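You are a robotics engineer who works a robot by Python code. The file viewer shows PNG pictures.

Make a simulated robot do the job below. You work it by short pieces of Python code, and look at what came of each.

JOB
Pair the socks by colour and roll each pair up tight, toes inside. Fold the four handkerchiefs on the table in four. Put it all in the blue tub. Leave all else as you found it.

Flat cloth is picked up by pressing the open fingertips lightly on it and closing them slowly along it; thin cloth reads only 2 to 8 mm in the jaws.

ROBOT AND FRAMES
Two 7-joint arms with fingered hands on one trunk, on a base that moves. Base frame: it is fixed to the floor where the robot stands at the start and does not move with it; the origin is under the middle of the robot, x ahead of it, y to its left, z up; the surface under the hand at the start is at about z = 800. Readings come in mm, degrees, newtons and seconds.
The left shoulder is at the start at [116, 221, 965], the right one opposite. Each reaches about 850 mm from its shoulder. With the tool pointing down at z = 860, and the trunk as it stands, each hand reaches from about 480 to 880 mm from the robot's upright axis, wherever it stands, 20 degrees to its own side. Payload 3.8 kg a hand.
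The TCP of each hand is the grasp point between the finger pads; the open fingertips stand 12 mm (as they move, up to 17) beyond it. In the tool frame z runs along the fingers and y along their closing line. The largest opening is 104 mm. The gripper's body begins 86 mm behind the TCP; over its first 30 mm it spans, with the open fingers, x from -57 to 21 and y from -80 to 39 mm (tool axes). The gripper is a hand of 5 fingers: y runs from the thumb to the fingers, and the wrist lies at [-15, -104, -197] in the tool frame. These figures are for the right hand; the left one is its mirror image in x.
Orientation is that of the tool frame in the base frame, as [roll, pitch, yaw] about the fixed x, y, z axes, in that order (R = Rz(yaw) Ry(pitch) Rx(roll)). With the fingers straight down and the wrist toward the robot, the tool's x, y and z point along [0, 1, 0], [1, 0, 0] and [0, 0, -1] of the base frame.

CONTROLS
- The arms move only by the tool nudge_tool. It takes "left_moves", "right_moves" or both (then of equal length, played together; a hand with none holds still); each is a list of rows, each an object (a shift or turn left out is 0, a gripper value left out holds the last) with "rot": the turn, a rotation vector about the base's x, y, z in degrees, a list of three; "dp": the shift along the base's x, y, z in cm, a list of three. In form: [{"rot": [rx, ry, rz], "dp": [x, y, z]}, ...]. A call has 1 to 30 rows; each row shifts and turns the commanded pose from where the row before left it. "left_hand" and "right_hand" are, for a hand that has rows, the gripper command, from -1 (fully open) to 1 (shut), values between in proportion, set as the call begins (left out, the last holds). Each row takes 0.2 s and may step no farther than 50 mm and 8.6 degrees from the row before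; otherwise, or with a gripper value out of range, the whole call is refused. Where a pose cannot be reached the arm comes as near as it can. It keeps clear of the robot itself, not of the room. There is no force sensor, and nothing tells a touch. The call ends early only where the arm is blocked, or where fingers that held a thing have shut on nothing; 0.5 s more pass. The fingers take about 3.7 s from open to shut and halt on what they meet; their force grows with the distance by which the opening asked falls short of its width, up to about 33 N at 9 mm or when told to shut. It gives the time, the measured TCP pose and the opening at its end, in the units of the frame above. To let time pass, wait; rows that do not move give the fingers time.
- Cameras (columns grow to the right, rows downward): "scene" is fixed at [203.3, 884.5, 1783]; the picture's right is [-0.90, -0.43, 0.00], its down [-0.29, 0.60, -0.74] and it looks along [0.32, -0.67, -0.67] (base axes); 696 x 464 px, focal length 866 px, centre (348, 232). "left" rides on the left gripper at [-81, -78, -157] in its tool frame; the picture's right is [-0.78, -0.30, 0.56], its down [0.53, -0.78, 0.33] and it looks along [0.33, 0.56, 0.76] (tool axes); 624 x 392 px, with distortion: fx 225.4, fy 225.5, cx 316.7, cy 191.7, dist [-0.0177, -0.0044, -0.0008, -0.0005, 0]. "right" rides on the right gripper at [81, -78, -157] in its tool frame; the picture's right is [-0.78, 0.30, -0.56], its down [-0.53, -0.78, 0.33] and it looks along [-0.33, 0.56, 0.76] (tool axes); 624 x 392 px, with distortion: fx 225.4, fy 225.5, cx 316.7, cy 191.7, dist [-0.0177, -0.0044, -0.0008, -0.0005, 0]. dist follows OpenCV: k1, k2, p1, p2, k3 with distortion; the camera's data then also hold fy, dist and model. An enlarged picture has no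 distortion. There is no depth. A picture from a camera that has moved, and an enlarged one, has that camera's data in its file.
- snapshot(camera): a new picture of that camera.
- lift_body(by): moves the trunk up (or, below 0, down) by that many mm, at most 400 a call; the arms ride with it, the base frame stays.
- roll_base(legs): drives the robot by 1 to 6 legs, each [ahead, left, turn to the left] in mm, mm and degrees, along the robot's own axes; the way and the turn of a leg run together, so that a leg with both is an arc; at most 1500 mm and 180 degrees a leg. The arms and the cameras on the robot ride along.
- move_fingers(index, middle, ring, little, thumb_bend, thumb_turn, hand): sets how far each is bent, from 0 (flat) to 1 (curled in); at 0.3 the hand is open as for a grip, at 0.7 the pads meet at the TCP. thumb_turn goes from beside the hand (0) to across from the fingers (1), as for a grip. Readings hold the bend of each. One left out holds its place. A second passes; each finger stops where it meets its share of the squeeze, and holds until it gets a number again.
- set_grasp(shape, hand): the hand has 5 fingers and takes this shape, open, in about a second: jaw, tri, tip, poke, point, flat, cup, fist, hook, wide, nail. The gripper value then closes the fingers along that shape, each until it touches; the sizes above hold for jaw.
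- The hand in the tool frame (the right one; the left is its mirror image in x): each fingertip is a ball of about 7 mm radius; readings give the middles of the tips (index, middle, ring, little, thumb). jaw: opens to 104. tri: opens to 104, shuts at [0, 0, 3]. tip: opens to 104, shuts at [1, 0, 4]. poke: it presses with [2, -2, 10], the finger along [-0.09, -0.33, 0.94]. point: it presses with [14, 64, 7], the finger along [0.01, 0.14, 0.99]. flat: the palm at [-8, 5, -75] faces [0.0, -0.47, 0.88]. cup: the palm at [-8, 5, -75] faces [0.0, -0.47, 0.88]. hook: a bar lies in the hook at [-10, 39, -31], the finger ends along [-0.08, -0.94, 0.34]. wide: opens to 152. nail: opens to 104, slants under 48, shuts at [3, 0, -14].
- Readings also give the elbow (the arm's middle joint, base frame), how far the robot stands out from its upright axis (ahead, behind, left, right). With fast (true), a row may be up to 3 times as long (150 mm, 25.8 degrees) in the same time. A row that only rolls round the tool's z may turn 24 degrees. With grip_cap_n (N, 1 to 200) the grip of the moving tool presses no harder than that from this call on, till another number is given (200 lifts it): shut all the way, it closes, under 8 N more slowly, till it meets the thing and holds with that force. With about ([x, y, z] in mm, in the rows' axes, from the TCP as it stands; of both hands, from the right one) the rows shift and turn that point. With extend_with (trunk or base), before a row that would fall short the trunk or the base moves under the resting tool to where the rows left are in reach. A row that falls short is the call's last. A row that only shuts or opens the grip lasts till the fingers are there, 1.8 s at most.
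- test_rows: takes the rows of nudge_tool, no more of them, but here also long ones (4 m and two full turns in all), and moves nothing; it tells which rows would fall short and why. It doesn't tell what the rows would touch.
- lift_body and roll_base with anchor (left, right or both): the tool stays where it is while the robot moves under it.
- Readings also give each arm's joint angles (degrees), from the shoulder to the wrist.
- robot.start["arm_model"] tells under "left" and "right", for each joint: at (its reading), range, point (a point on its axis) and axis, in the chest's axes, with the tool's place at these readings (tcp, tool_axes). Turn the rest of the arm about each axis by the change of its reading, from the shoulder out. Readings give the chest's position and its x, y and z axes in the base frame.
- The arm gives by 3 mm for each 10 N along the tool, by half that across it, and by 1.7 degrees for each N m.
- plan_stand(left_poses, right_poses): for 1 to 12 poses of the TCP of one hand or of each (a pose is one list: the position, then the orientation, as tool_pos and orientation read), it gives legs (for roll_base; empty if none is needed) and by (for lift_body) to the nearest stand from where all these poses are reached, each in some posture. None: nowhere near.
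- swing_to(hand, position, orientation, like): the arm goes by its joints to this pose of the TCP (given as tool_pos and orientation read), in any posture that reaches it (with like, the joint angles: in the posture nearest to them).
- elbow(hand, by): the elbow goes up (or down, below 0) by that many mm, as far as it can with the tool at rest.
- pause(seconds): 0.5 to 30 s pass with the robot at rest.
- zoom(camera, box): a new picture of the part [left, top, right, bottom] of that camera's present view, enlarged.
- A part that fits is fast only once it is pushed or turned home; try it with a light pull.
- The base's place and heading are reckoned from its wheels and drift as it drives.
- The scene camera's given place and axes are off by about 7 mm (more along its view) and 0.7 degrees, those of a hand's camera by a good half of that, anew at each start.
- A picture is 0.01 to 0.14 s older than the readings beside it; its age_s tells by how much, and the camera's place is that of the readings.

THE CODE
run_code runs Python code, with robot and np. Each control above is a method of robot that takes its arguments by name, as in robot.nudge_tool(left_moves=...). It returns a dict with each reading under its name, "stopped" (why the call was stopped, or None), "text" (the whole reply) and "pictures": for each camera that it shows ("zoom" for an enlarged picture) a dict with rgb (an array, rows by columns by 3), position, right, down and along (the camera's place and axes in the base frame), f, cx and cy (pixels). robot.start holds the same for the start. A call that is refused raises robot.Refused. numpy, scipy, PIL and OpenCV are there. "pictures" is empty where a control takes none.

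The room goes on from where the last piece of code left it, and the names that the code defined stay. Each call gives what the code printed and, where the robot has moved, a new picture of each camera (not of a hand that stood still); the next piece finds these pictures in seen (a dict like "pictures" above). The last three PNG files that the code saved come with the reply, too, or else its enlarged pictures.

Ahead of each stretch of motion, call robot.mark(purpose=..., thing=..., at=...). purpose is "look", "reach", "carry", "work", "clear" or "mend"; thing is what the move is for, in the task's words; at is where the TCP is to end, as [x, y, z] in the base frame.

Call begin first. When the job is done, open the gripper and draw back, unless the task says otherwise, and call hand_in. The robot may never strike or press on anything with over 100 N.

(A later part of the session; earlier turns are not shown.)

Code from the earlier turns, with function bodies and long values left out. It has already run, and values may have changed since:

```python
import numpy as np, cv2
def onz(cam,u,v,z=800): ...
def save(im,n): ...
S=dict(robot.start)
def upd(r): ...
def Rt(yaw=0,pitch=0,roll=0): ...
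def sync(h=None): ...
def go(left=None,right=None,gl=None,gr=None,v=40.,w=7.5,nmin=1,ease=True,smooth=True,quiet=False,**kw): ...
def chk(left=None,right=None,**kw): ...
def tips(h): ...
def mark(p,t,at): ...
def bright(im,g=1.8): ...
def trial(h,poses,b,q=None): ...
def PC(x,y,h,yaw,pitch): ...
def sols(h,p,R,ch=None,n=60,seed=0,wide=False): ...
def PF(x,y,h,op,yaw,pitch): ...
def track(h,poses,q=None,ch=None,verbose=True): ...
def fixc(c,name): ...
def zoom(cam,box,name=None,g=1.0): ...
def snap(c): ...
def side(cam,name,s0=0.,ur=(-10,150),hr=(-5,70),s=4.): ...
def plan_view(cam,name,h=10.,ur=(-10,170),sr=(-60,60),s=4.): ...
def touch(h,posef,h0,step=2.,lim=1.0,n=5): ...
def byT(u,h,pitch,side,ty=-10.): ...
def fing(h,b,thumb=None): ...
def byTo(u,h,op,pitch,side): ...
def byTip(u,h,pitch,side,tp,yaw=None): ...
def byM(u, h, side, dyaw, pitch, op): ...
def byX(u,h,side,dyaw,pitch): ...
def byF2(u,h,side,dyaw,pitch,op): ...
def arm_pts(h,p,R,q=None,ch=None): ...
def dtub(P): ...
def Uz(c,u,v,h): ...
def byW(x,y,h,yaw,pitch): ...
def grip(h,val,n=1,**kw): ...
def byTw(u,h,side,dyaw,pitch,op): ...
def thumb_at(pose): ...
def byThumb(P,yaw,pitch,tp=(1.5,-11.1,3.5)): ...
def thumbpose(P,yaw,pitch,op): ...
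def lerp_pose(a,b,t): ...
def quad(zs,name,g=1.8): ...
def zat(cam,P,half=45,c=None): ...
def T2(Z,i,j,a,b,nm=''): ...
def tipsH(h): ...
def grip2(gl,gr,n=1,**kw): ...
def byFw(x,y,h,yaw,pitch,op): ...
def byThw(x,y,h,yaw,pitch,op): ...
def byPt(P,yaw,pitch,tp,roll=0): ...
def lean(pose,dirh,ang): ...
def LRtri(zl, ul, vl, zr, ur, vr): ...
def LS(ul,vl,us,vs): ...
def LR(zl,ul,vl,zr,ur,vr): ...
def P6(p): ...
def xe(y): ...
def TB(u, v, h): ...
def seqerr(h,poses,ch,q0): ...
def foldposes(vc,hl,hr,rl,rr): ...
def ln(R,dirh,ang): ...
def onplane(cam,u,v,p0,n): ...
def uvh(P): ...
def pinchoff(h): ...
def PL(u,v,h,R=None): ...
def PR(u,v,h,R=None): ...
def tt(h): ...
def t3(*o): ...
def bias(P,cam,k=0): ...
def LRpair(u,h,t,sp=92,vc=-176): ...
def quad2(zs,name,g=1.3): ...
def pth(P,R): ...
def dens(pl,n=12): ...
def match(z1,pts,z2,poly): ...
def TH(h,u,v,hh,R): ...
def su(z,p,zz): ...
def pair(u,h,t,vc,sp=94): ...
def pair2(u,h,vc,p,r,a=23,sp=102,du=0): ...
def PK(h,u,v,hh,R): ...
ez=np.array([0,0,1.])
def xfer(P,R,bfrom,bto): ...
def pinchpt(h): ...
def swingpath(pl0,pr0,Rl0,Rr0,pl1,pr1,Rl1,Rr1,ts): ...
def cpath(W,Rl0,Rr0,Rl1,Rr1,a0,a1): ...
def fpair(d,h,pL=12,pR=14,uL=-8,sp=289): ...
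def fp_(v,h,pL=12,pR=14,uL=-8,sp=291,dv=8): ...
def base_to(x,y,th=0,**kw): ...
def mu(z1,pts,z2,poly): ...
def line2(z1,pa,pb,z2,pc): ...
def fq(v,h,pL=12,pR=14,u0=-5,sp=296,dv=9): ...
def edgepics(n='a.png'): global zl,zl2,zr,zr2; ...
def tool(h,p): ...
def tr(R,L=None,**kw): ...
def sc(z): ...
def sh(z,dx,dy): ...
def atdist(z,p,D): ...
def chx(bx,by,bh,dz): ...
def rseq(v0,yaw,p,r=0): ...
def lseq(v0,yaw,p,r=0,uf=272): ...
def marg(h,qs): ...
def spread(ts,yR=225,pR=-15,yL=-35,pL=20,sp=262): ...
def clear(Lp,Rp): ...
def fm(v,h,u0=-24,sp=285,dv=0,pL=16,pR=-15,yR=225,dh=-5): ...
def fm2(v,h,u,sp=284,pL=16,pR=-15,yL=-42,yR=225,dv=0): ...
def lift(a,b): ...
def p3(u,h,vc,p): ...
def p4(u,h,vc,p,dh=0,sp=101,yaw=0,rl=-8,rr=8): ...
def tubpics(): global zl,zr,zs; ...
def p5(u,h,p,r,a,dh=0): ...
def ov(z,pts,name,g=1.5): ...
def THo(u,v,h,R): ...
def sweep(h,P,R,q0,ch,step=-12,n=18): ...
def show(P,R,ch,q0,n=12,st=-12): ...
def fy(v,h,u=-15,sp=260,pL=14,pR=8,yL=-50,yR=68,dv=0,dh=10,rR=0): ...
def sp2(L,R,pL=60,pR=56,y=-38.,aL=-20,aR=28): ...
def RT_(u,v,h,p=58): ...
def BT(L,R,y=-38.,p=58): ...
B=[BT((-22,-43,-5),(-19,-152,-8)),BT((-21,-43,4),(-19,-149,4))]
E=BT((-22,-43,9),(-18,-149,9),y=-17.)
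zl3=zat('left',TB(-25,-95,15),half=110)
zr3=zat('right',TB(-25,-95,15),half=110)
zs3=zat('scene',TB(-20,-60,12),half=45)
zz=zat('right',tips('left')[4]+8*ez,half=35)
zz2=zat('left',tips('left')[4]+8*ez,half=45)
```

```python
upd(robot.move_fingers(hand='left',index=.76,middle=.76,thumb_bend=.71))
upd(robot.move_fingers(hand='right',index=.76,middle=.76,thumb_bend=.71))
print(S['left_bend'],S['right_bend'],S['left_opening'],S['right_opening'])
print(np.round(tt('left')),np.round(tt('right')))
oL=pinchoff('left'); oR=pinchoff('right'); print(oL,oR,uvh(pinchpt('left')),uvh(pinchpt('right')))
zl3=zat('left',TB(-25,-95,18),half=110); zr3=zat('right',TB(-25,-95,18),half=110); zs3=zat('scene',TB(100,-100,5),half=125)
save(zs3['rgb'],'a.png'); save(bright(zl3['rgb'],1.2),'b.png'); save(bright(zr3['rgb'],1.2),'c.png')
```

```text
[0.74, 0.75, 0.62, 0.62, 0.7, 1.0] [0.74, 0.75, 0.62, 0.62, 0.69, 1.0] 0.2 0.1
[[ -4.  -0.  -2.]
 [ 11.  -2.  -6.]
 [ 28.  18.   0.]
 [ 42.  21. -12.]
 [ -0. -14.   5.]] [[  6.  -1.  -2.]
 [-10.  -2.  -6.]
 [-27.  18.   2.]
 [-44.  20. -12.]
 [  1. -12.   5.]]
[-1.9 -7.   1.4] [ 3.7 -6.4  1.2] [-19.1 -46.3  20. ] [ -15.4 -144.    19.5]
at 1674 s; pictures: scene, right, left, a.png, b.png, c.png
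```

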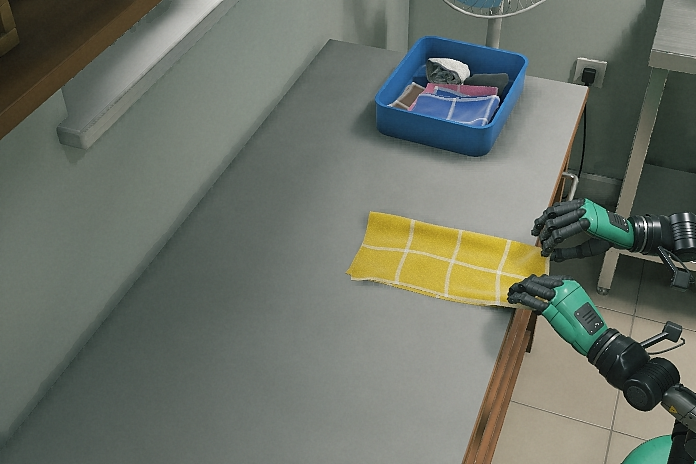

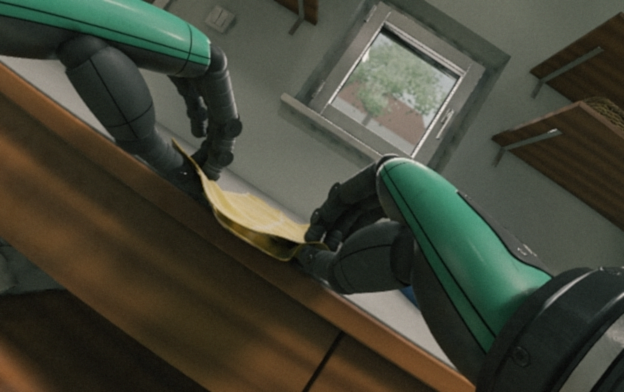

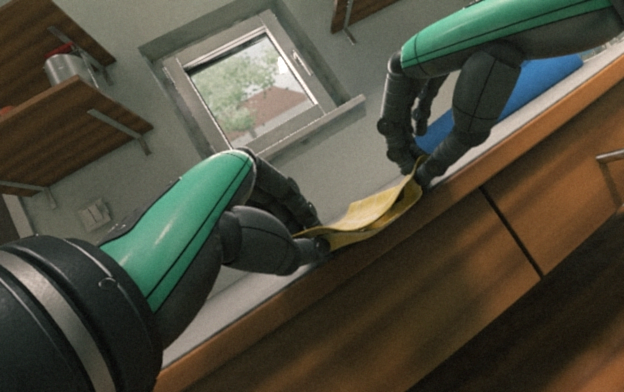

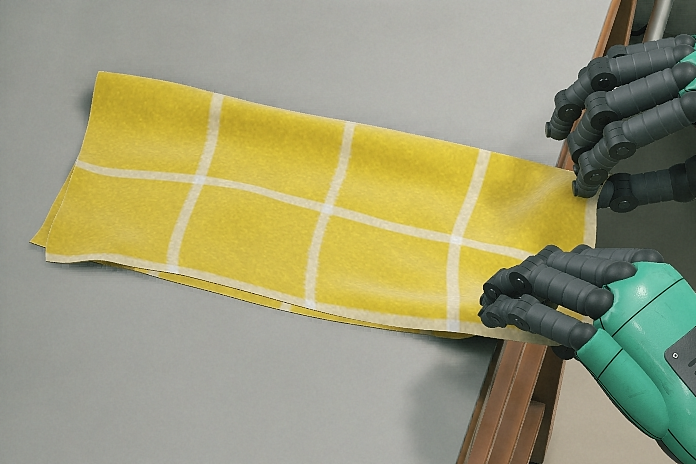

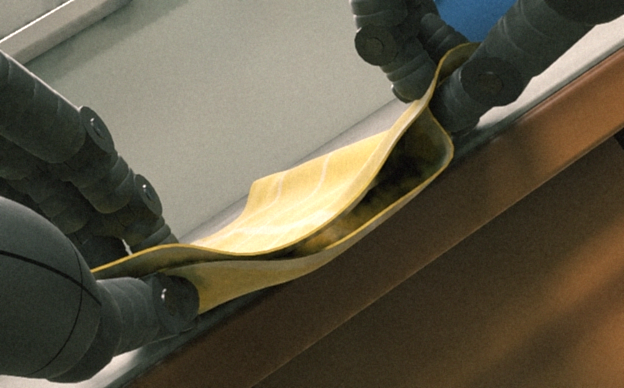

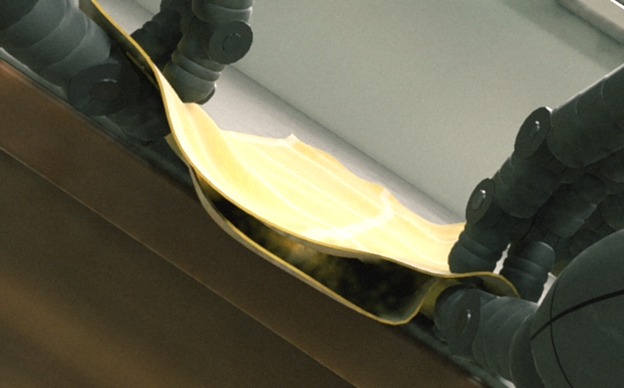

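```python
pl_,pr_=pinchpt('left'),pinchpt('right')
quad([zat('left',pl_,half=40),zat('right',pl_,half=34),zat('left',pr_,half=34),zat('right',pr_,half=40)],'a.png',1.6)
save(bright(zat('scene',pl_,half=24)['rgb'],1.2),'b.png'); save(bright(zat('scene',pr_,half=24)['rgb'],1.2),'c.png')
```

```text
624 388
at 1674 s; pictures: a.png, b.png, c.png
```

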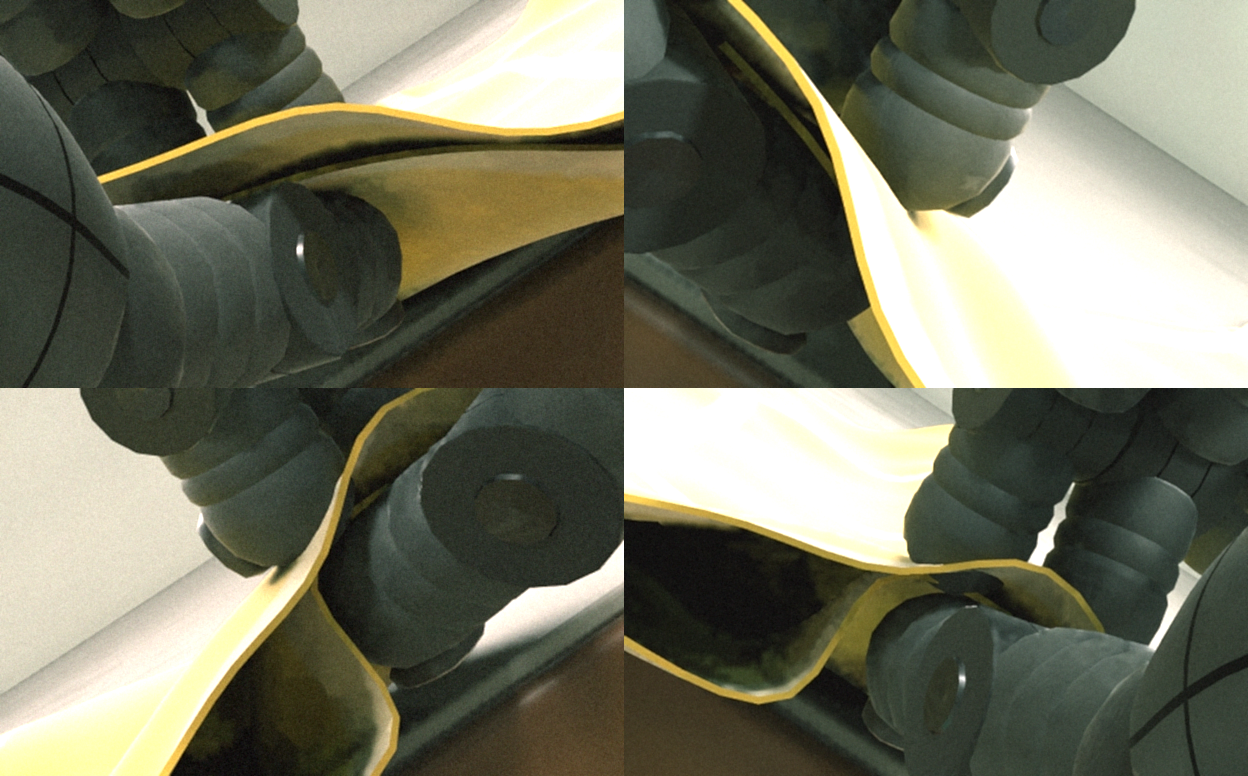

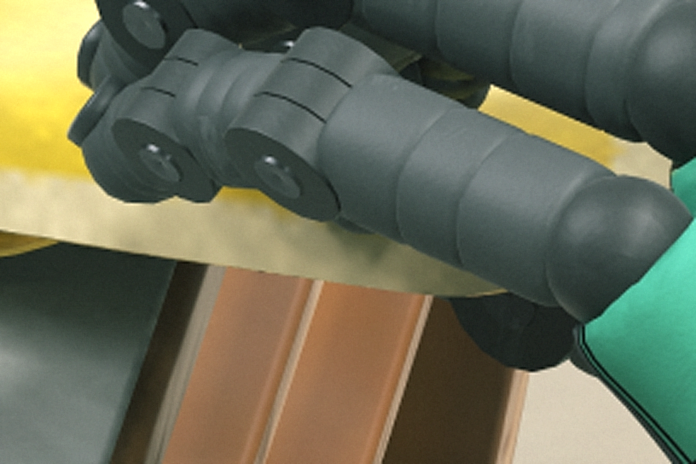

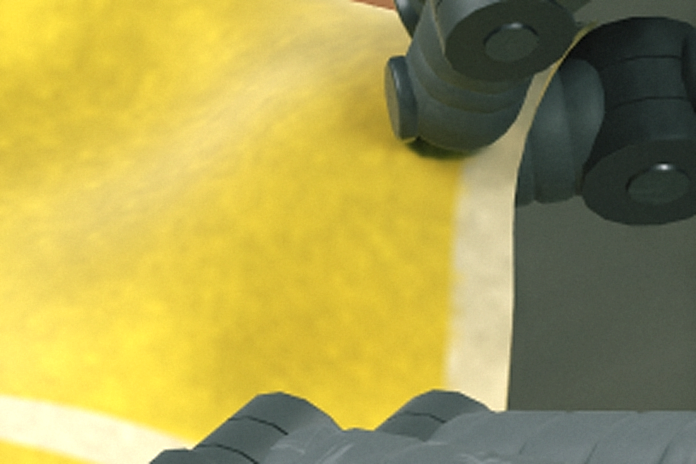

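```python
vc=-95
LF=[pair2(0,48,vc,53,0,24,99,-1.5),pair2(22,85,vc,46,0,24,100,-1),pair2(70,172,vc-2,36,2,24,101),pair2(150,255,vc-4,26,5,25,101),pair2(196,315,vc-6,18,7,26,101),pair2(198,398,vc-8,12,8,26,101)]
print([clear(*a).min() for a in LF])
mark('carry','yellow handkerchief',TB(272,-468,410))
if chk([a[0] for a in LF],[a[1] for a in LF],v=22,w=4):
    go([a[0] for a in LF],[a[1] for a in LF],v=22,w=4)
    print(S['left_opening'],S['right_opening'])
    cs=snap('scene'); save(zat('scene',TB(200,-100,250),half=170,c=cs)['rgb'],'a.png')
```

```text
[np.int64(94), np.int64(90), np.int64(92), np.int64(100), np.int64(101), np.int64(93)]
22 rows: every row is in reach
left fingertips at the last pose, as now bent (base frame): [[591.0, -42.0, 1198.0], [594.0, -28.0, 1200.0], [620.0, -20.0, 1196.0], [627.0, -5.0, 1206.0], [582.0, -35.0, 1188.0]]
right fingertips at the last pose, as now bent (base frame): [[597.0, -136.0, 1198.0], [604.0, -151.0, 1199.0], [631.0, -154.0, 1194.0], [639.0, -169.0, 1205.0], [591.0, -146.0, 1188.0]]
left: tcp [ 593.7  -39.3 1196.1] err [ 0.3 -0.4 -1.5] rot [-0.2 -0.   0.1] open 0.2 elbow [ 286.  153. 1115.] q [ 99  12 -29  68  51 -93  13]
right: tcp [ 601.5 -139.3 1194.2] err [ 0.6  0.3 -2.8] rot [-0.1 -0.2 -0.3] open 0.0 elbow [ 307. -374. 1126.] q [101  11 -33  64  55 -89  11]
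0.2 0.0
at 1679 s; pictures: scene, right, left, a.png
```

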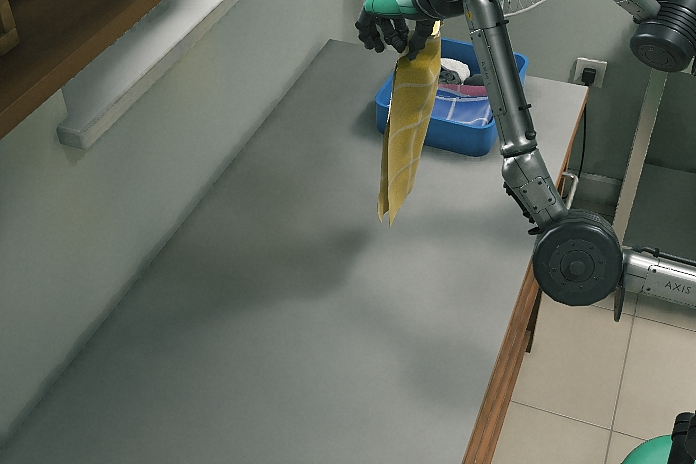

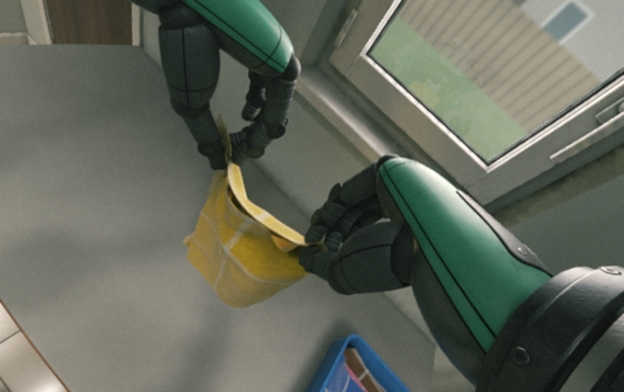

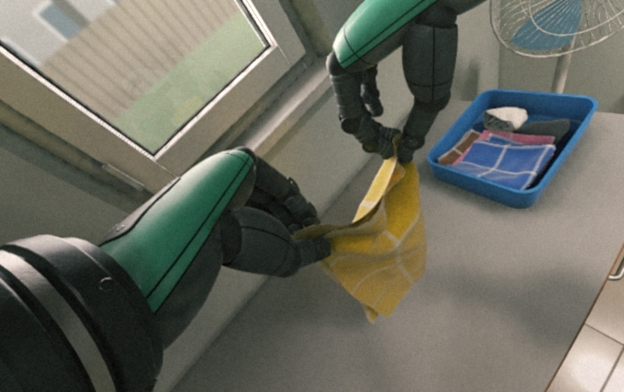

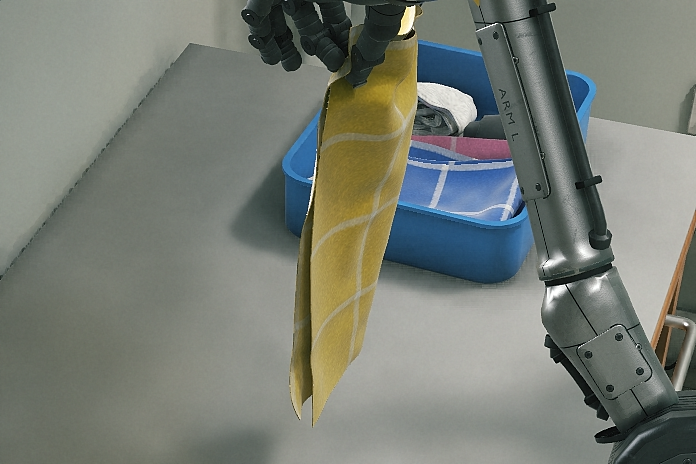

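```python
zl=zoom('left',[270,120,470,330]); zr=zoom('right',[160,110,360,320])
save(bright(zl['rgb'],1.3),'a.png'); save(bright(zr['rgb'],1.3),'b.png'); print(zl['rgb'].shape,zr['rgb'].shape)
zs=zoom('scene',[340,130,460,240]); save(bright(zs['rgb'],1.2),'c.png')
```

```text
(388, 624, 3) (388, 624, 3)
at 1680 s; pictures: a.png, b.png, c.png
```

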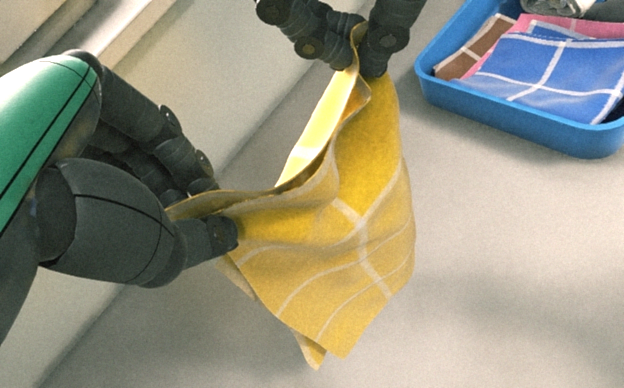

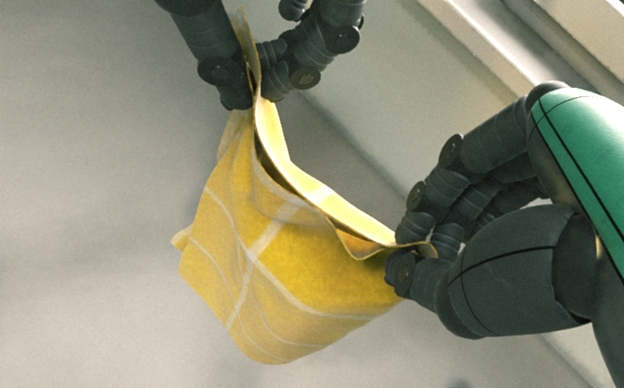

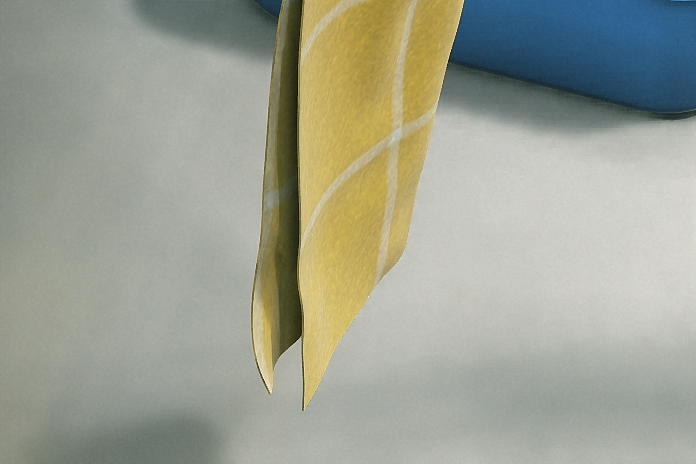

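```python
base_to(15,-305,1); sync()
print(uvh(pinchpt('left')),uvh(pinchpt('right')),S['left_opening'],S['right_opening'])
upd(robot.pause(seconds=0.5))
clA=snap('left'); crA=snap('right')
zlA=zat('left',TB(255,-520,45),half=110,c=clA); zrA=zat('right',TB(255,-520,45),half=120,c=crA)
save(bright(zlA['rgb'],1.2),'a.png'); save(bright(zrA['rgb'],1.2),'b.png')
```

```text
base [14.5, -309.9, 1.1] None
[ 260.6 -254.7  395.9] [ 259.  -355.5  394.4] 0.2 0.0
at 1683 s; pictures: scene, right, left, a.png, b.png
```

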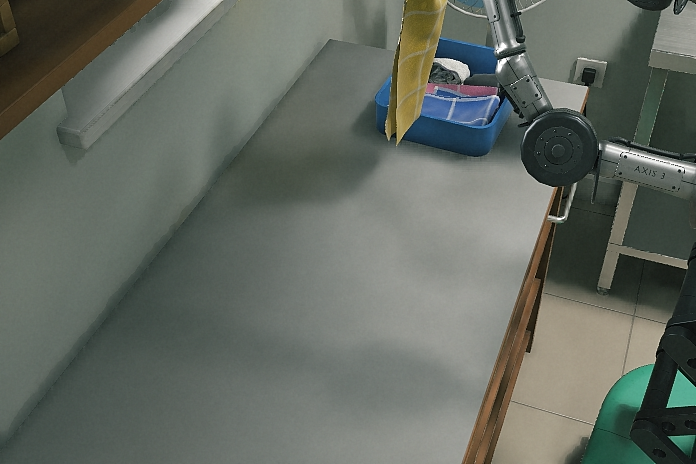

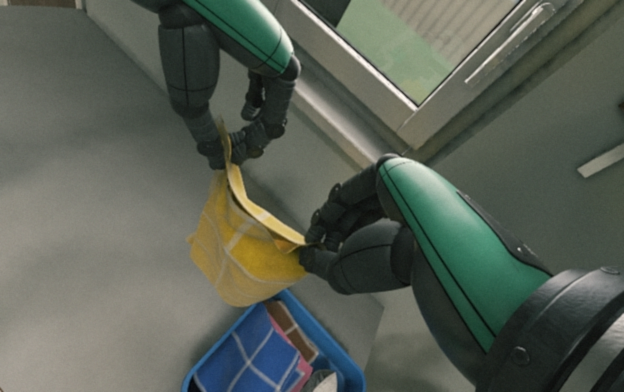

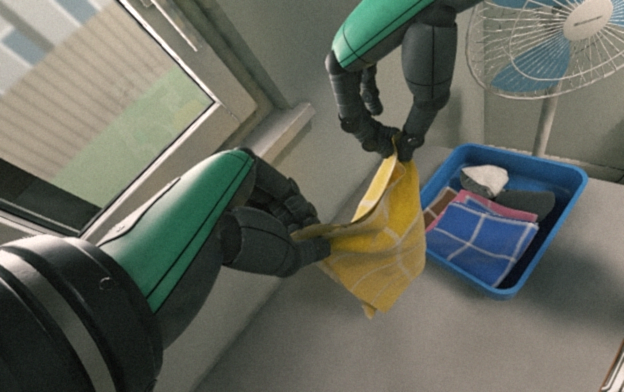

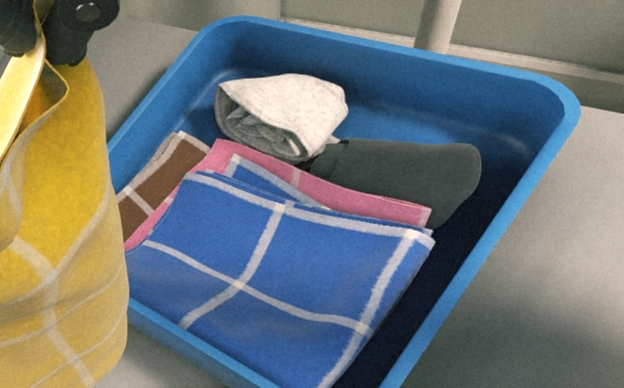

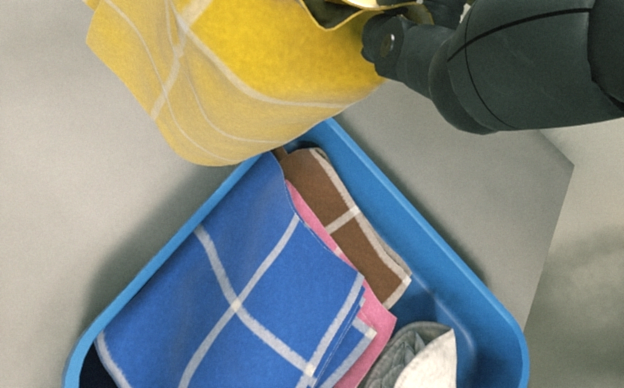

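```python
print('blue cross',t3((zlA,240,284),(zrA,236,303)),'far right',t3((zlA,186,176),(zrA,364,273)),'line L',t3((zlA,184,326),(zrA,198,229)),'line far',t3((zlA,146,243),(zrA,299,216)))
print('L near right',uvh(onz(zlA,434,240,845)),'R near left',uvh(onz(zrA,97,340,845)),'R far left',uvh(onz(zrA,272,152,850)))
print('L rim near(inner)',[uvh(onz(zlA,*p,865)) for p in [(385,380),(555,130)]],'left(inner)',[uvh(onz(zlA,*p,865)) for p in [(130,296),(240,360)]],'right(inner)',[uvh(onz(zlA,*p,865)) for p in [(260,24),(540,88)]])
print('R rim left(inner)',[uvh(onz(zrA,*p,865)) for p in [(105,328),(245,172)]],'far(inner)',[uvh(onz(zrA,*p,865)) for p in [(335,130),(505,322)]])
print('strip bottom corner',t3((clA,380,312),(crA,190,257)),t3((clA,369,319),(crA,184,241)),'grid',t3((clA,395,290),(crA,214,287)))
zl=zoom('left',[330,240,450,330]); zr=zoom('right',[165,225,285,315])
quad([zl,zr],'a.png',1.3)
```

```text
blue cross (array([ 265.3, -460.1,  -32.5]), np.float64(2.6)) far right (array([ 372.5, -555. ,  -78.9]), np.float64(1.0)) line L (array([ 267.1, -390.5,   18.7]), np.float64(2.6)) line far (array([ 356.7, -463.7,  -62.7]), np.float64(1.6))
L near right [ 177.6 -520.6   48. ] R near left [ 177.3 -387.7   48. ] R far left [ 331.7 -390.2   53. ]
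L rim near(inner) [array([ 158.8, -412.8,   68. ]), array([ 158.9, -612.3,   68. ])] left(inner) [array([ 297.3, -376.3,   68. ]), array([ 220.4, -377.7,   68. ])] right(inner) [array([ 347.4, -645.2,   68. ]), array([ 175.9, -641.5,   68. ])]
R rim left(inner) [array([ 182.1, -384.6,   68. ]), array([ 300.9, -383.5,   68. ])] far(inner) [array([ 377.8, -416.8,   68. ]), array([ 376., -629.,   68.])]
strip bottom corner (array([ 295.7, -219.8,   44.8]), np.float64(8.4)) (array([ 290.2, -199.6,   90.9]), np.float64(6.3)) grid (array([ 341.7, -280.9, -103. ]), np.float64(15.9))
624 388
at 1683 s; pictures: a.png
```

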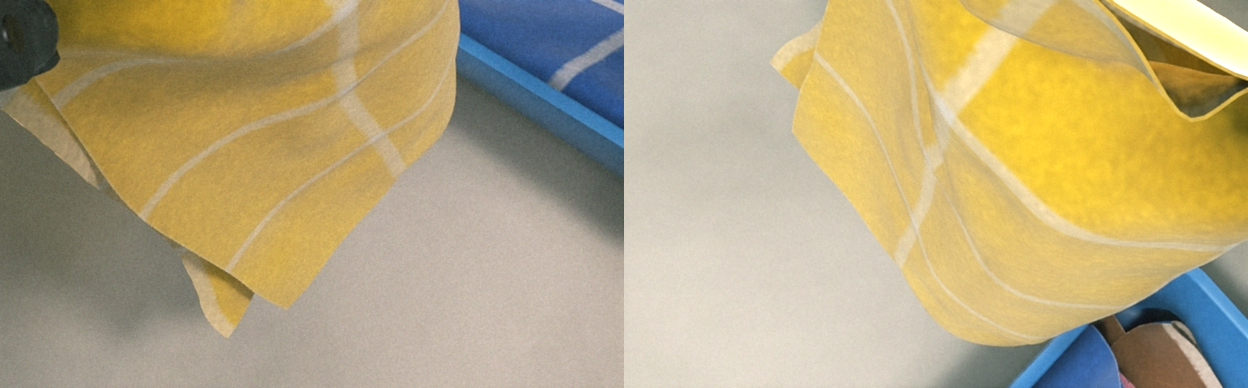

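```python
zs=zoom('scene',[360,90,450,150]); save(bright(zs['rgb'],1.2),'a.png')
for hh in (90,100):
    print(hh,'L',[uvh(onz(zl,*p,797+hh)) for p in [(289,308),(228,337),(402,172),(450,120)]],'R',[uvh(onz(zr,*p,797+hh)) for p in [(169,131),(146,66),(277,268),(330,335),(385,346)]])
```

```text
90 L [array([ 282.2, -227.1,   90. ]), array([ 294.4, -200. ,   90. ]), array([ 279.3, -302.8,   90. ]), array([ 276.6, -333.7,   90. ])] R [array([ 276.7, -231.8,   90. ]), array([ 286.7, -201.3,   90. ]), array([ 273.6, -307.6,   90. ]), array([ 272.1, -343.6,   90. ]), array([ 285.2, -363.3,   90. ])]
100 L [array([ 279.1, -227.8,  100. ]), array([ 291. , -201.3,  100. ]), array([ 276.2, -301.8,  100. ]), array([ 273.6, -332. ,  100. ])] R [array([ 273.7, -234.2,  100. ]), array([ 283.5, -204.4,  100. ]), array([ 270.7, -308.4,  100. ]), array([ 269.3, -343.5,  100. ]), array([ 282. , -362.8,  100. ])]
at 1683 s; pictures: a.png
```

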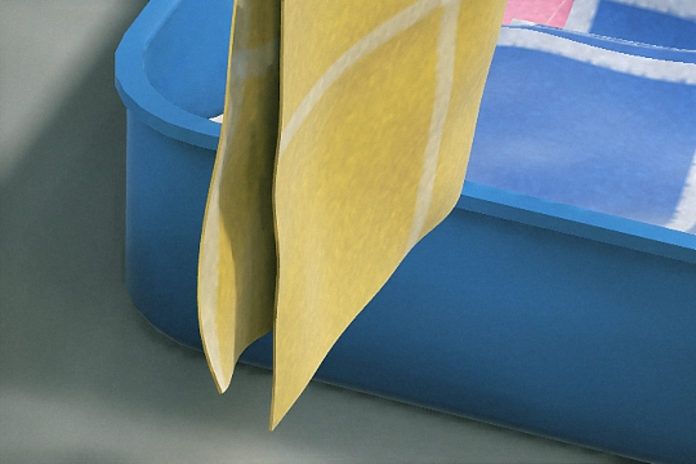

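```python
for nm,a,b,c in [('near layer',(289,308),(169,131),(272,431)),('far layer',(228,337),(146,66),(222,393)),('grid',(402,172),(277,268),(413,244))]:
    print(nm,'LR',t3((zl,*a),(zr,*b)),'SL',t3((zs,*c),(zl,*a)),'SR',t3((zs,*c),(zr,*b)),'cSL',t3((sc(zs),*c),(zl,*a)))
print('loop',uvh(onz(zs,458,202,797+105)),uvh(onz(sc(zs),458,202,797+100)))
print('scene rim inner',[uvh(onz(zs,*p,865)) for p in [(470,182),(690,232),(200,120)]])
```

```text
near layer LR (array([ 286.1, -226. ,   68.1]), np.float64(2.8)) SL (array([ 266.5, -229.7,  121. ]), np.float64(5.7)) SR (array([ 266.5, -238. ,  113.9]), np.float64(3.0)) cSL (array([ 271.1, -228.5,  100.2]), np.float64(7.6))
far layer LR (array([ 290.3, -200.7,   90.6]), np.float64(3.7)) SL (array([ 270.1, -207.5,  145.2]), np.float64(5.3)) SR (array([ 269.7, -216.3,  137.5]), np.float64(1.8)) cSL (array([ 274.7, -205.3,  125.5]), np.float64(7.2))
grid LR (array([ 283.5, -305.5,   66.3]), np.float64(3.0)) SL (array([ 259.9, -299.5,  127. ]), np.float64(7.6)) SR (array([ 260.4, -310.3,  118.6]), np.float64(4.7)) cSL (array([ 264.8, -301.8,  105. ]), np.float64(9.4))
loop [ 256.7 -347.1  105. ] [ 252.5 -325.5  100. ]
scene rim inner [array([ 272. , -407.9,   68. ]), array([ 216.6, -406.9,   68. ]), array([ 341.7, -409.5,   68. ])]
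at 1683 s; pictures: none, as the robot has not moved
```

```python
def p6(u,h,vc,p,dz=3,sp=103):
    return PL(u,vc+sp/2,h-dz/2,Rt(4-26,p,-8)),PR(u,vc-sp/2,h+dz/2,Rt(4+26,p,8))
VC=-483
HV=[p6(275,402,-400,12),p6(305,392,VC+3,12),p6(328,366,VC,12)]
DN=[p6(332,354,VC,12),p6(322,343,VC,12),p6(266,324,VC,12),p6(212,281,VC,12),p6(168,233,VC,12),p6(150,196,VC,12)]
BK=[p6(182,178,VC,14),p6(228,153,VC,16),p6(264,118,VC,18,2),p6(296,80,VC,20,0)]
for A in (HV,HV+DN,HV+DN+BK):
    print(tr([a[1] for a in A],[a[0] for a in A],v=25,w=5))
```

```text
left hand would fall short: row 8, 9, 10 (row 8: the arm is stretched; short by 12.0 mm and 0.0 degrees; no clear posture reaches the last pose from here; it does with the base 100.0 mm ahead and 0.0 
left hand would fall short: row 8, 9 (row 8: the arm is stretched; short by 10.0 mm and 0.0 degrees; another posture of the arm reaches the last pose; with extend_with the robot looks for a place from
left hand would fall short: row 8, 9 (row 8: the arm is stretched; short by 14.0 mm and 0.0 degrees; another posture of the arm reaches the last pose; with extend_with the robot looks for a place from
at 1683 s; pictures: scene
```

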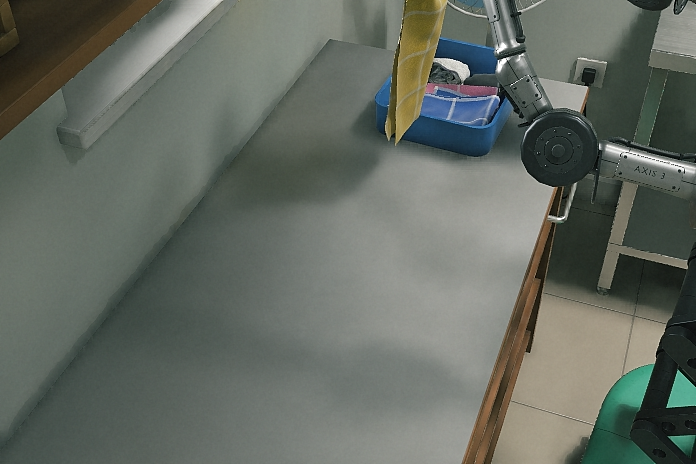

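```python
for pp_ in (17,20,23):
    HV=[p6(275,402,-400,14),p6(305,392,VC+3,pp_-2),p6(328,366,VC,pp_)]
    DN=[p6(332,354,VC,pp_),p6(322,343,VC,pp_),p6(266,324,VC,15),p6(212,281,VC,12),p6(168,233,VC,12),p6(150,196,VC,12)]
    print(pp_,[tr([a[1] for a in A],[a[0] for a in A],v=25,w=5)[:90] for A in (HV,HV+DN[:2],HV+DN+BK)],min(clear(*a).min() for a in HV+DN+BK))
```

```text
17 ['every row is in reach', 'left hand would fall short: row 9 (row 9: the arm is stretched; short by 9.0 mm and 1.0 de', 'every row is in reach'] 95
20 ['every row is in reach', 'every row is in reach', 'every row is in reach'] 95
23 ['every row is in reach', 'every row is in reach', 'every row is in reach'] 95
at 1683 s; pictures: scene
```

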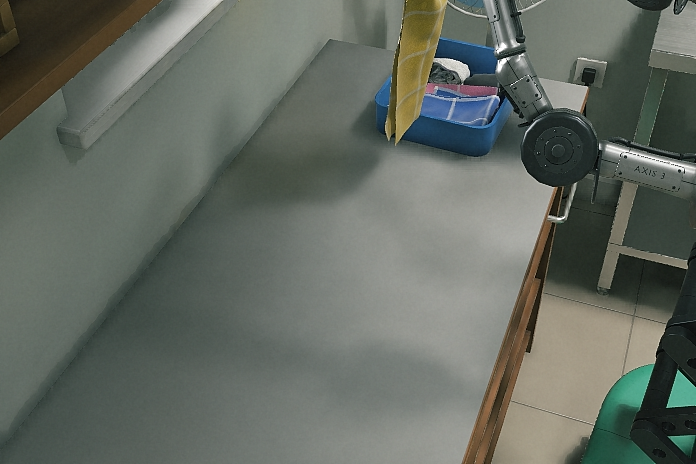

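```python
HV=[p6(275,402,-400,14),p6(300,396,VC+6,18),p6(316,380,VC,21)]
go([a[0] for a in HV],[a[1] for a in HV],v=18,w=4); upd(robot.pause(seconds=0.8))
print(uvh(pinchpt('left')),uvh(pinchpt('right')),S['left_opening'],S['right_opening'])
zl=zat('left',TB(300,-480,60),half=85); zr=zat('right',TB(300,-480,60),half=85); zs=zat('scene',TB(290,-480,80),half=85)
save(bright(zl['rgb'],1.3),'a.png'); save(bright(zr['rgb'],1.3),'b.png'); save(bright(zs['rgb'],1.2),'c.png')
```

```text
left: tcp [ 736.6 -407.6 1179.6] err [-1.3  1.7  0.5] rot [-0.3 -0.2 -0.1] open 0.2 elbow [ 358. -133. 1175.] q [113  -5 -58  38  60 -60  21]
right: tcp [ 744.8 -511.5 1181.7] err [-0.9  0.9  0.3] rot [ 0.  -0.1  0. ] open 0.0 elbow [ 361. -624. 1123.] q [100  22 -23  48  62 -81 -17]
[ 314.7 -429.9  378.9] [ 315.3 -532.9  382.1] 0.2 0.0
at 1688 s; pictures: scene, right, left, a.png, b.png, c.png
```

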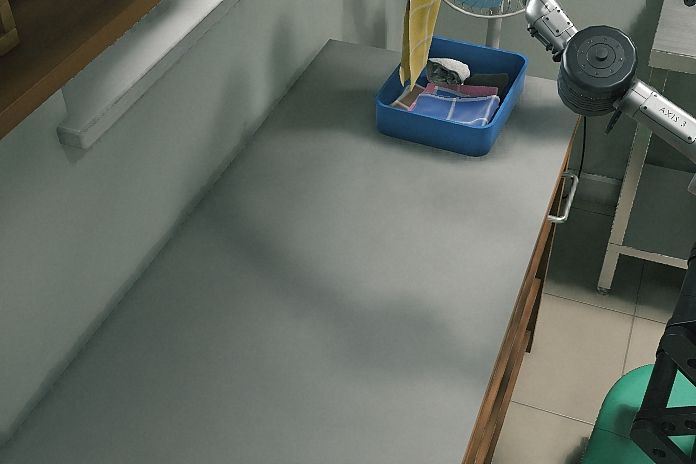

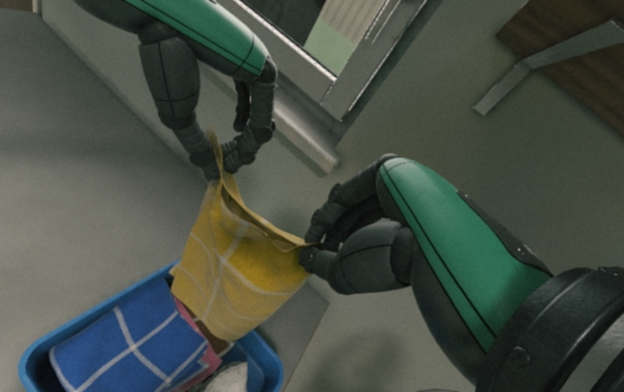

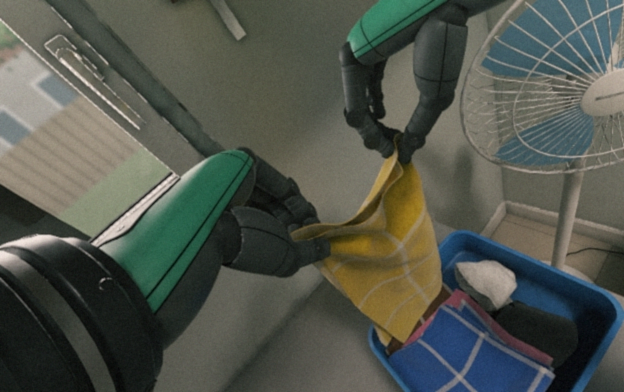

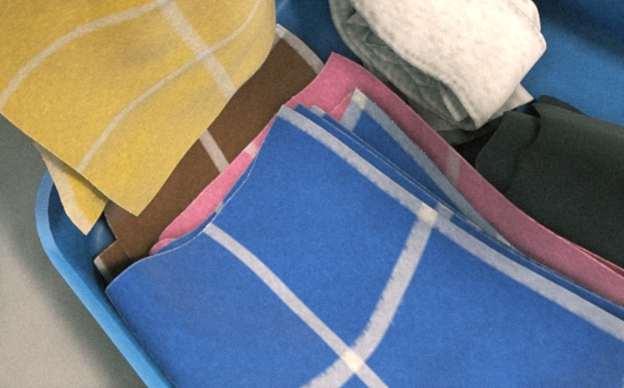

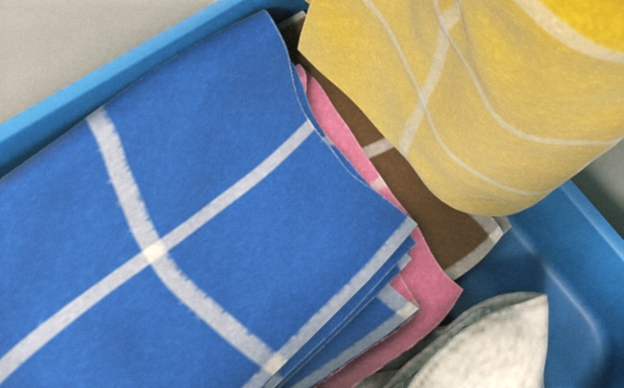

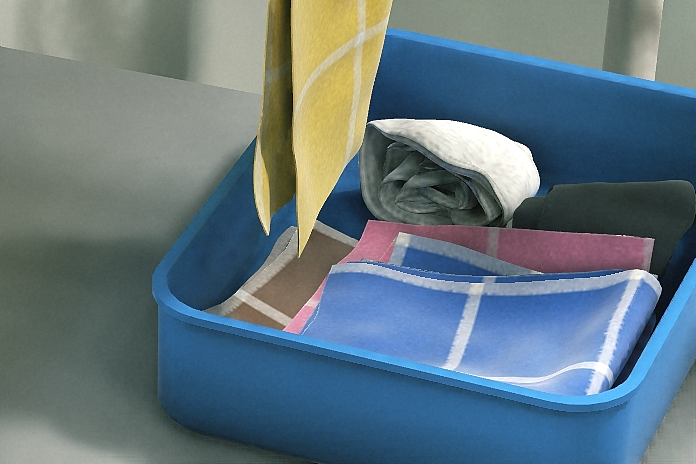

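```python
for nm,a,b,c in [('near corner',(137,216),(298,50),(299,258)),('grid end',(231,97),(403,155),(347,165)),('blue far right',(281,105),(416,224),(332,265)),('blue mid right',(428,213),(277,363),(477,288))]:
    print(nm,'LR',t3((zl,*a),(zr,*b)),'SL',t3((zs,*c),(zl,*a)),'SR',t3((zs,*c),(zr,*b)),'cSL',t3((sc(zs),*c),(zl,*a)),'cSR',t3((sc(zs),*c),(zr,*b)))
print('far corner',t3((sc(zs),267,236),(zl,86,235)),t3((zs,267,236),(zl,86,235)))
print('blue far edge L',[uvh(onz(zl,*p,845)) for p in [(107,290),(204,230),(281,105)]],'R',[uvh(onz(zr,*p,845)) for p in [(266,10),(312,122),(416,224)]])
print('rim L',[uvh(onz(zl,*p,865)) for p in [(172,385),(75,275),(50,200)]],'R',[uvh(onz(zr,*p,865)) for p in [(5,150),(240,5),(565,185),(620,255)]])
```

```text
near corner LR (array([ 332.7, -416.6,   67.8]), np.float64(9.4)) SL (array([ 310.3, -416.3,  108.7]), np.float64(15.5)) SR (array([ 306.2, -428.4,   97.5]), np.float64(7.1)) cSL (array([ 314.9, -415.9,   90.3]), np.float64(17.7)) cSR (array([ 309.5, -424.5,   81.2]), np.float64(9.0))
grid end LR (array([ 338.8, -492.7,   61.8]), np.float64(7.2)) SL (array([ 309. , -483.3,  118.7]), np.float64(14.4)) SR (array([ 307.8, -499.1,  106.3]), np.float64(8.2)) cSL (array([ 314. , -486.1,   99.4]), np.float64(16.6)) cSR (array([ 311.4, -497.8,   89.5]), np.float64(10.1))
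blue far right LR (array([ 349.9, -520.4,  -24.1]), np.float64(6.0)) SL (array([ 319.3, -507.7,   44.9]), np.float64(12.5)) SR (array([ 318.9, -523.5,   32.7]), np.float64(7.2)) cSL (array([ 324.6, -511.5,   23.5]), np.float64(14.5)) cSR (array([ 322.8, -523.2,   13.9]), np.float64(9.0))
blue mid right LR (array([ 269.4, -521.2,  -16.4]), np.float64(5.4)) SL (array([ 249.2, -510.9,   44.6]), np.float64(13.8)) SR (array([ 247.2, -524.4,   35.1]), np.float64(8.5)) cSL (array([ 252.2, -515. ,   22.7]), np.float64(15.0)) cSR (array([ 249.1, -524.1,   16.1]), np.float64(9.7))
far corner (array([ 320.6, -393.9,  112.7]), np.float64(14.5)) (array([ 315.9, -395.2,  130.2]), np.float64(12.2))
blue far edge L [array([ 339.4, -377.9,   48. ]), array([ 323.5, -433.3,   48. ]), array([ 331.5, -507. ,   48. ])] R [array([ 329.8, -386.3,   48. ]), array([ 314.9, -449.9,   48. ]), array([ 321.7, -523.2,   48. ])]
rim L [array([ 290.8, -376.1,   68. ]), array([ 346.8, -372.5,   68. ]), array([ 378.7, -386.4,   68. ])] R [array([ 225.1, -385.7,   68. ]), array([ 316.2, -383.2,   68. ]), array([ 377.3, -564.9,   68. ]), array([ 375.4, -610.3,   68. ])]
at 1688 s; pictures: none, as the robot has not moved
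```

```python
VC=-480
DN=[p6(326,352,VC,21),p6(320,338,VC,21),p6(268,318,VC,16),p6(240,299,VC,14)]
mark('work','yellow handkerchief',TB(300,VC,75))
go([a[0] for a in DN],[a[1] for a in DN],v=12,w=4)
print(uvh(pinchpt('left')),uvh(pinchpt('right')),S['left_opening'],S['right_opening'])
zl=zat('left',TB(290,-470,70),half=110); zr=zat('right',TB(290,-470,70),half=110); zs=zat('scene',TB(280,-480,100),half=95)
save(bright(zl['rgb'],1.3),'a.png'); save(bright(zr['rgb'],1.3),'b.png'); save(bright(zs['rgb'],1.2),'c.png')
```

```text
left: tcp [ 661.8 -410.4 1097.3] err [-0.4  1.5  0. ] rot [-0.2 -0.1  0.1] open 0.2 elbow [ 367.  -58. 1146.] q [108  10 -72  71  64 -65  43]
right: tcp [ 668.7 -513.5 1100.5] err [-1.3  1.1  0.8] rot [-0.  -0.1  0.2] open 0.0 elbow [ 330. -675. 1035.] q [ 80  33 -21  80  66 -88  -4]
[ 239.7 -427.   297.5] [ 238.8 -530.3  301.3] 0.2 0.0
at 1692 s; pictures: scene, right, left, a.png, b.png, c.png
```

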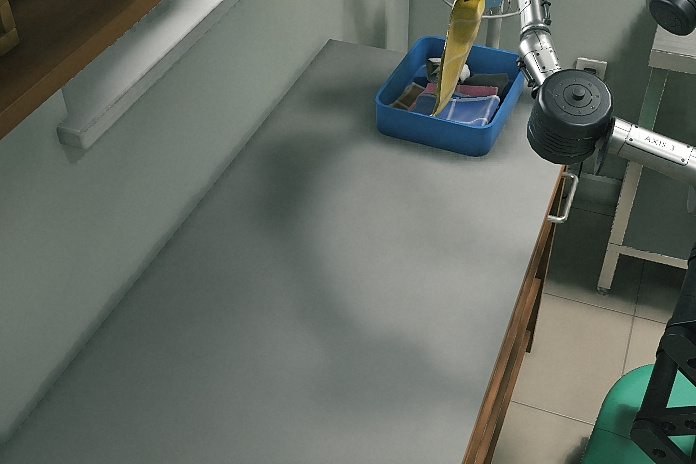

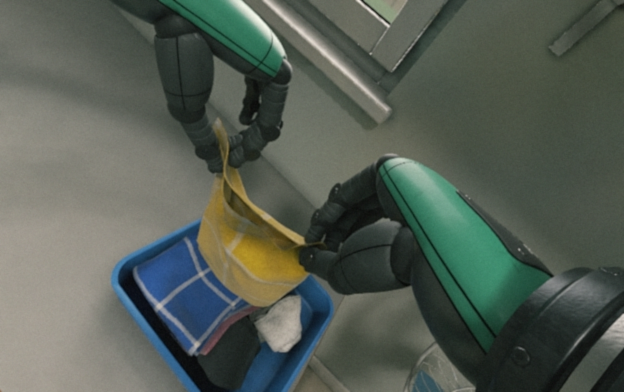

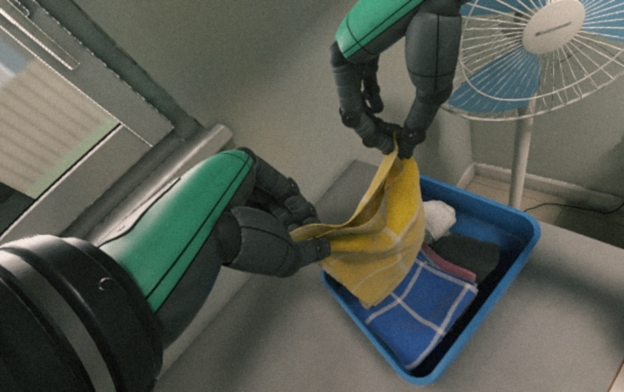

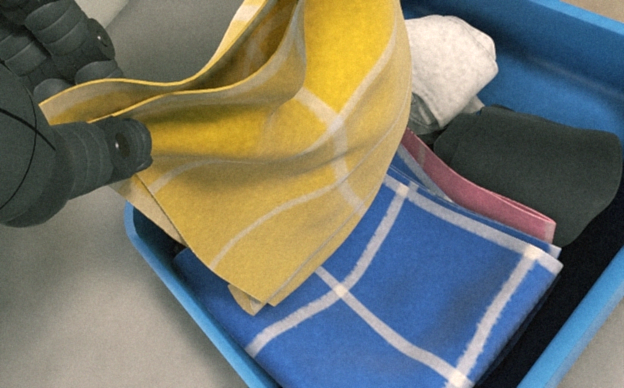

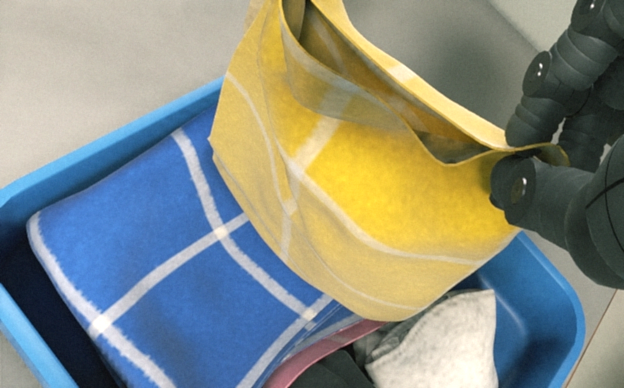

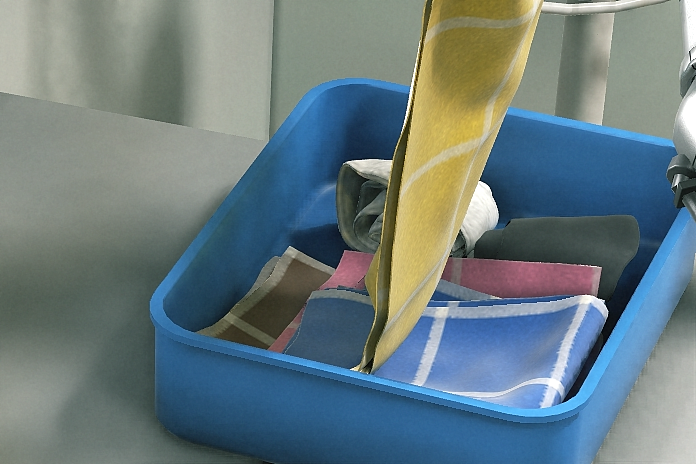

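```python
mark('mend','yellow handkerchief',TB(283,VC,292))
UP=[p6(255,335,VC,15),p6(295,356,VC,19),p6(328,350,VC,21)]
DN=[p6(326,330,VC,21),p6(308,311,VC,19),p6(285,292,VC,17)]
if chk([a[0] for a in UP+DN],[a[1] for a in UP+DN],v=12,w=4):
    go([a[0] for a in UP],[a[1] for a in UP],v=13,w=4); upd(robot.pause(seconds=0.6))
    zs0=zat('scene',TB(280,-480,100),half=95)
    go([a[0] for a in DN],[a[1] for a in DN],v=9,w=4)
    print(uvh(pinchpt('left')),uvh(pinchpt('right')),S['left_opening'],S['right_opening'])
    zl=zat('left',TB(300,-470,60),half=110); zr=zat('right',TB(300,-470,60),half=110); zs=zat('scene',TB(280,-480,100),half=95)
    quad([zl,zr],'a.png',1.3); save(bright(zs0['rgb'],1.2),'b.png'); save(bright(zs['rgb'],1.2),'c.png')
```

```text
18 rows: every row is in reach
left fingertips at the last pose, as now bent (base frame): [[703.0, -411.0, 1093.0], [706.0, -395.0, 1094.0], [733.0, -388.0, 1092.0], [738.0, -372.0, 1102.0], [695.0, -404.0, 1083.0]]
right fingertips at the last pose, as now bent (base frame): [[709.0, -506.0, 1097.0], [715.0, -522.0, 1098.0], [743.0, -524.0, 1095.0], [751.0, -540.0, 1106.0], [704.0, -515.0, 1086.0]]
left: tcp [ 748.7 -404.3 1149.3] err [-1.   1.1  0.2] rot [-0.1 -0.2 -0.1] open 0.2 elbow [ 360. -121. 1175.] q [114  -2 -72  39  72 -54  22]
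right: tcp [ 756.7 -507.6 1152.6] err [-0.8  0.9  1.2] rot [ 0.1  0.1 -0.1] open 0.0 elbow [ 363. -623. 1108.] q [ 97  22 -23  48  62 -78 -18]
left: tcp [ 706.3 -406.7 1090.2] err [-0.7  1.9 -0.4] rot [-0.3 -0.   0.1] open 0.2 elbow [ 367.  -72. 1149.] q [109   7 -76  61  67 -57  37]
right: tcp [ 714.3 -510.7 1094.4] err [-0.5  0.8  1.4] rot [ 0.1 -0.3  0.2] open 0.0 elbow [ 343. -655. 1044.] q [ 83  29 -21  69  63 -82 -11]
[ 284.5 -426.6  290.1] [ 284.6 -530.7  294.8] 0.2 0.0
624 388
at 1698 s; pictures: scene, right, left, a.png, b.png, c.png
```

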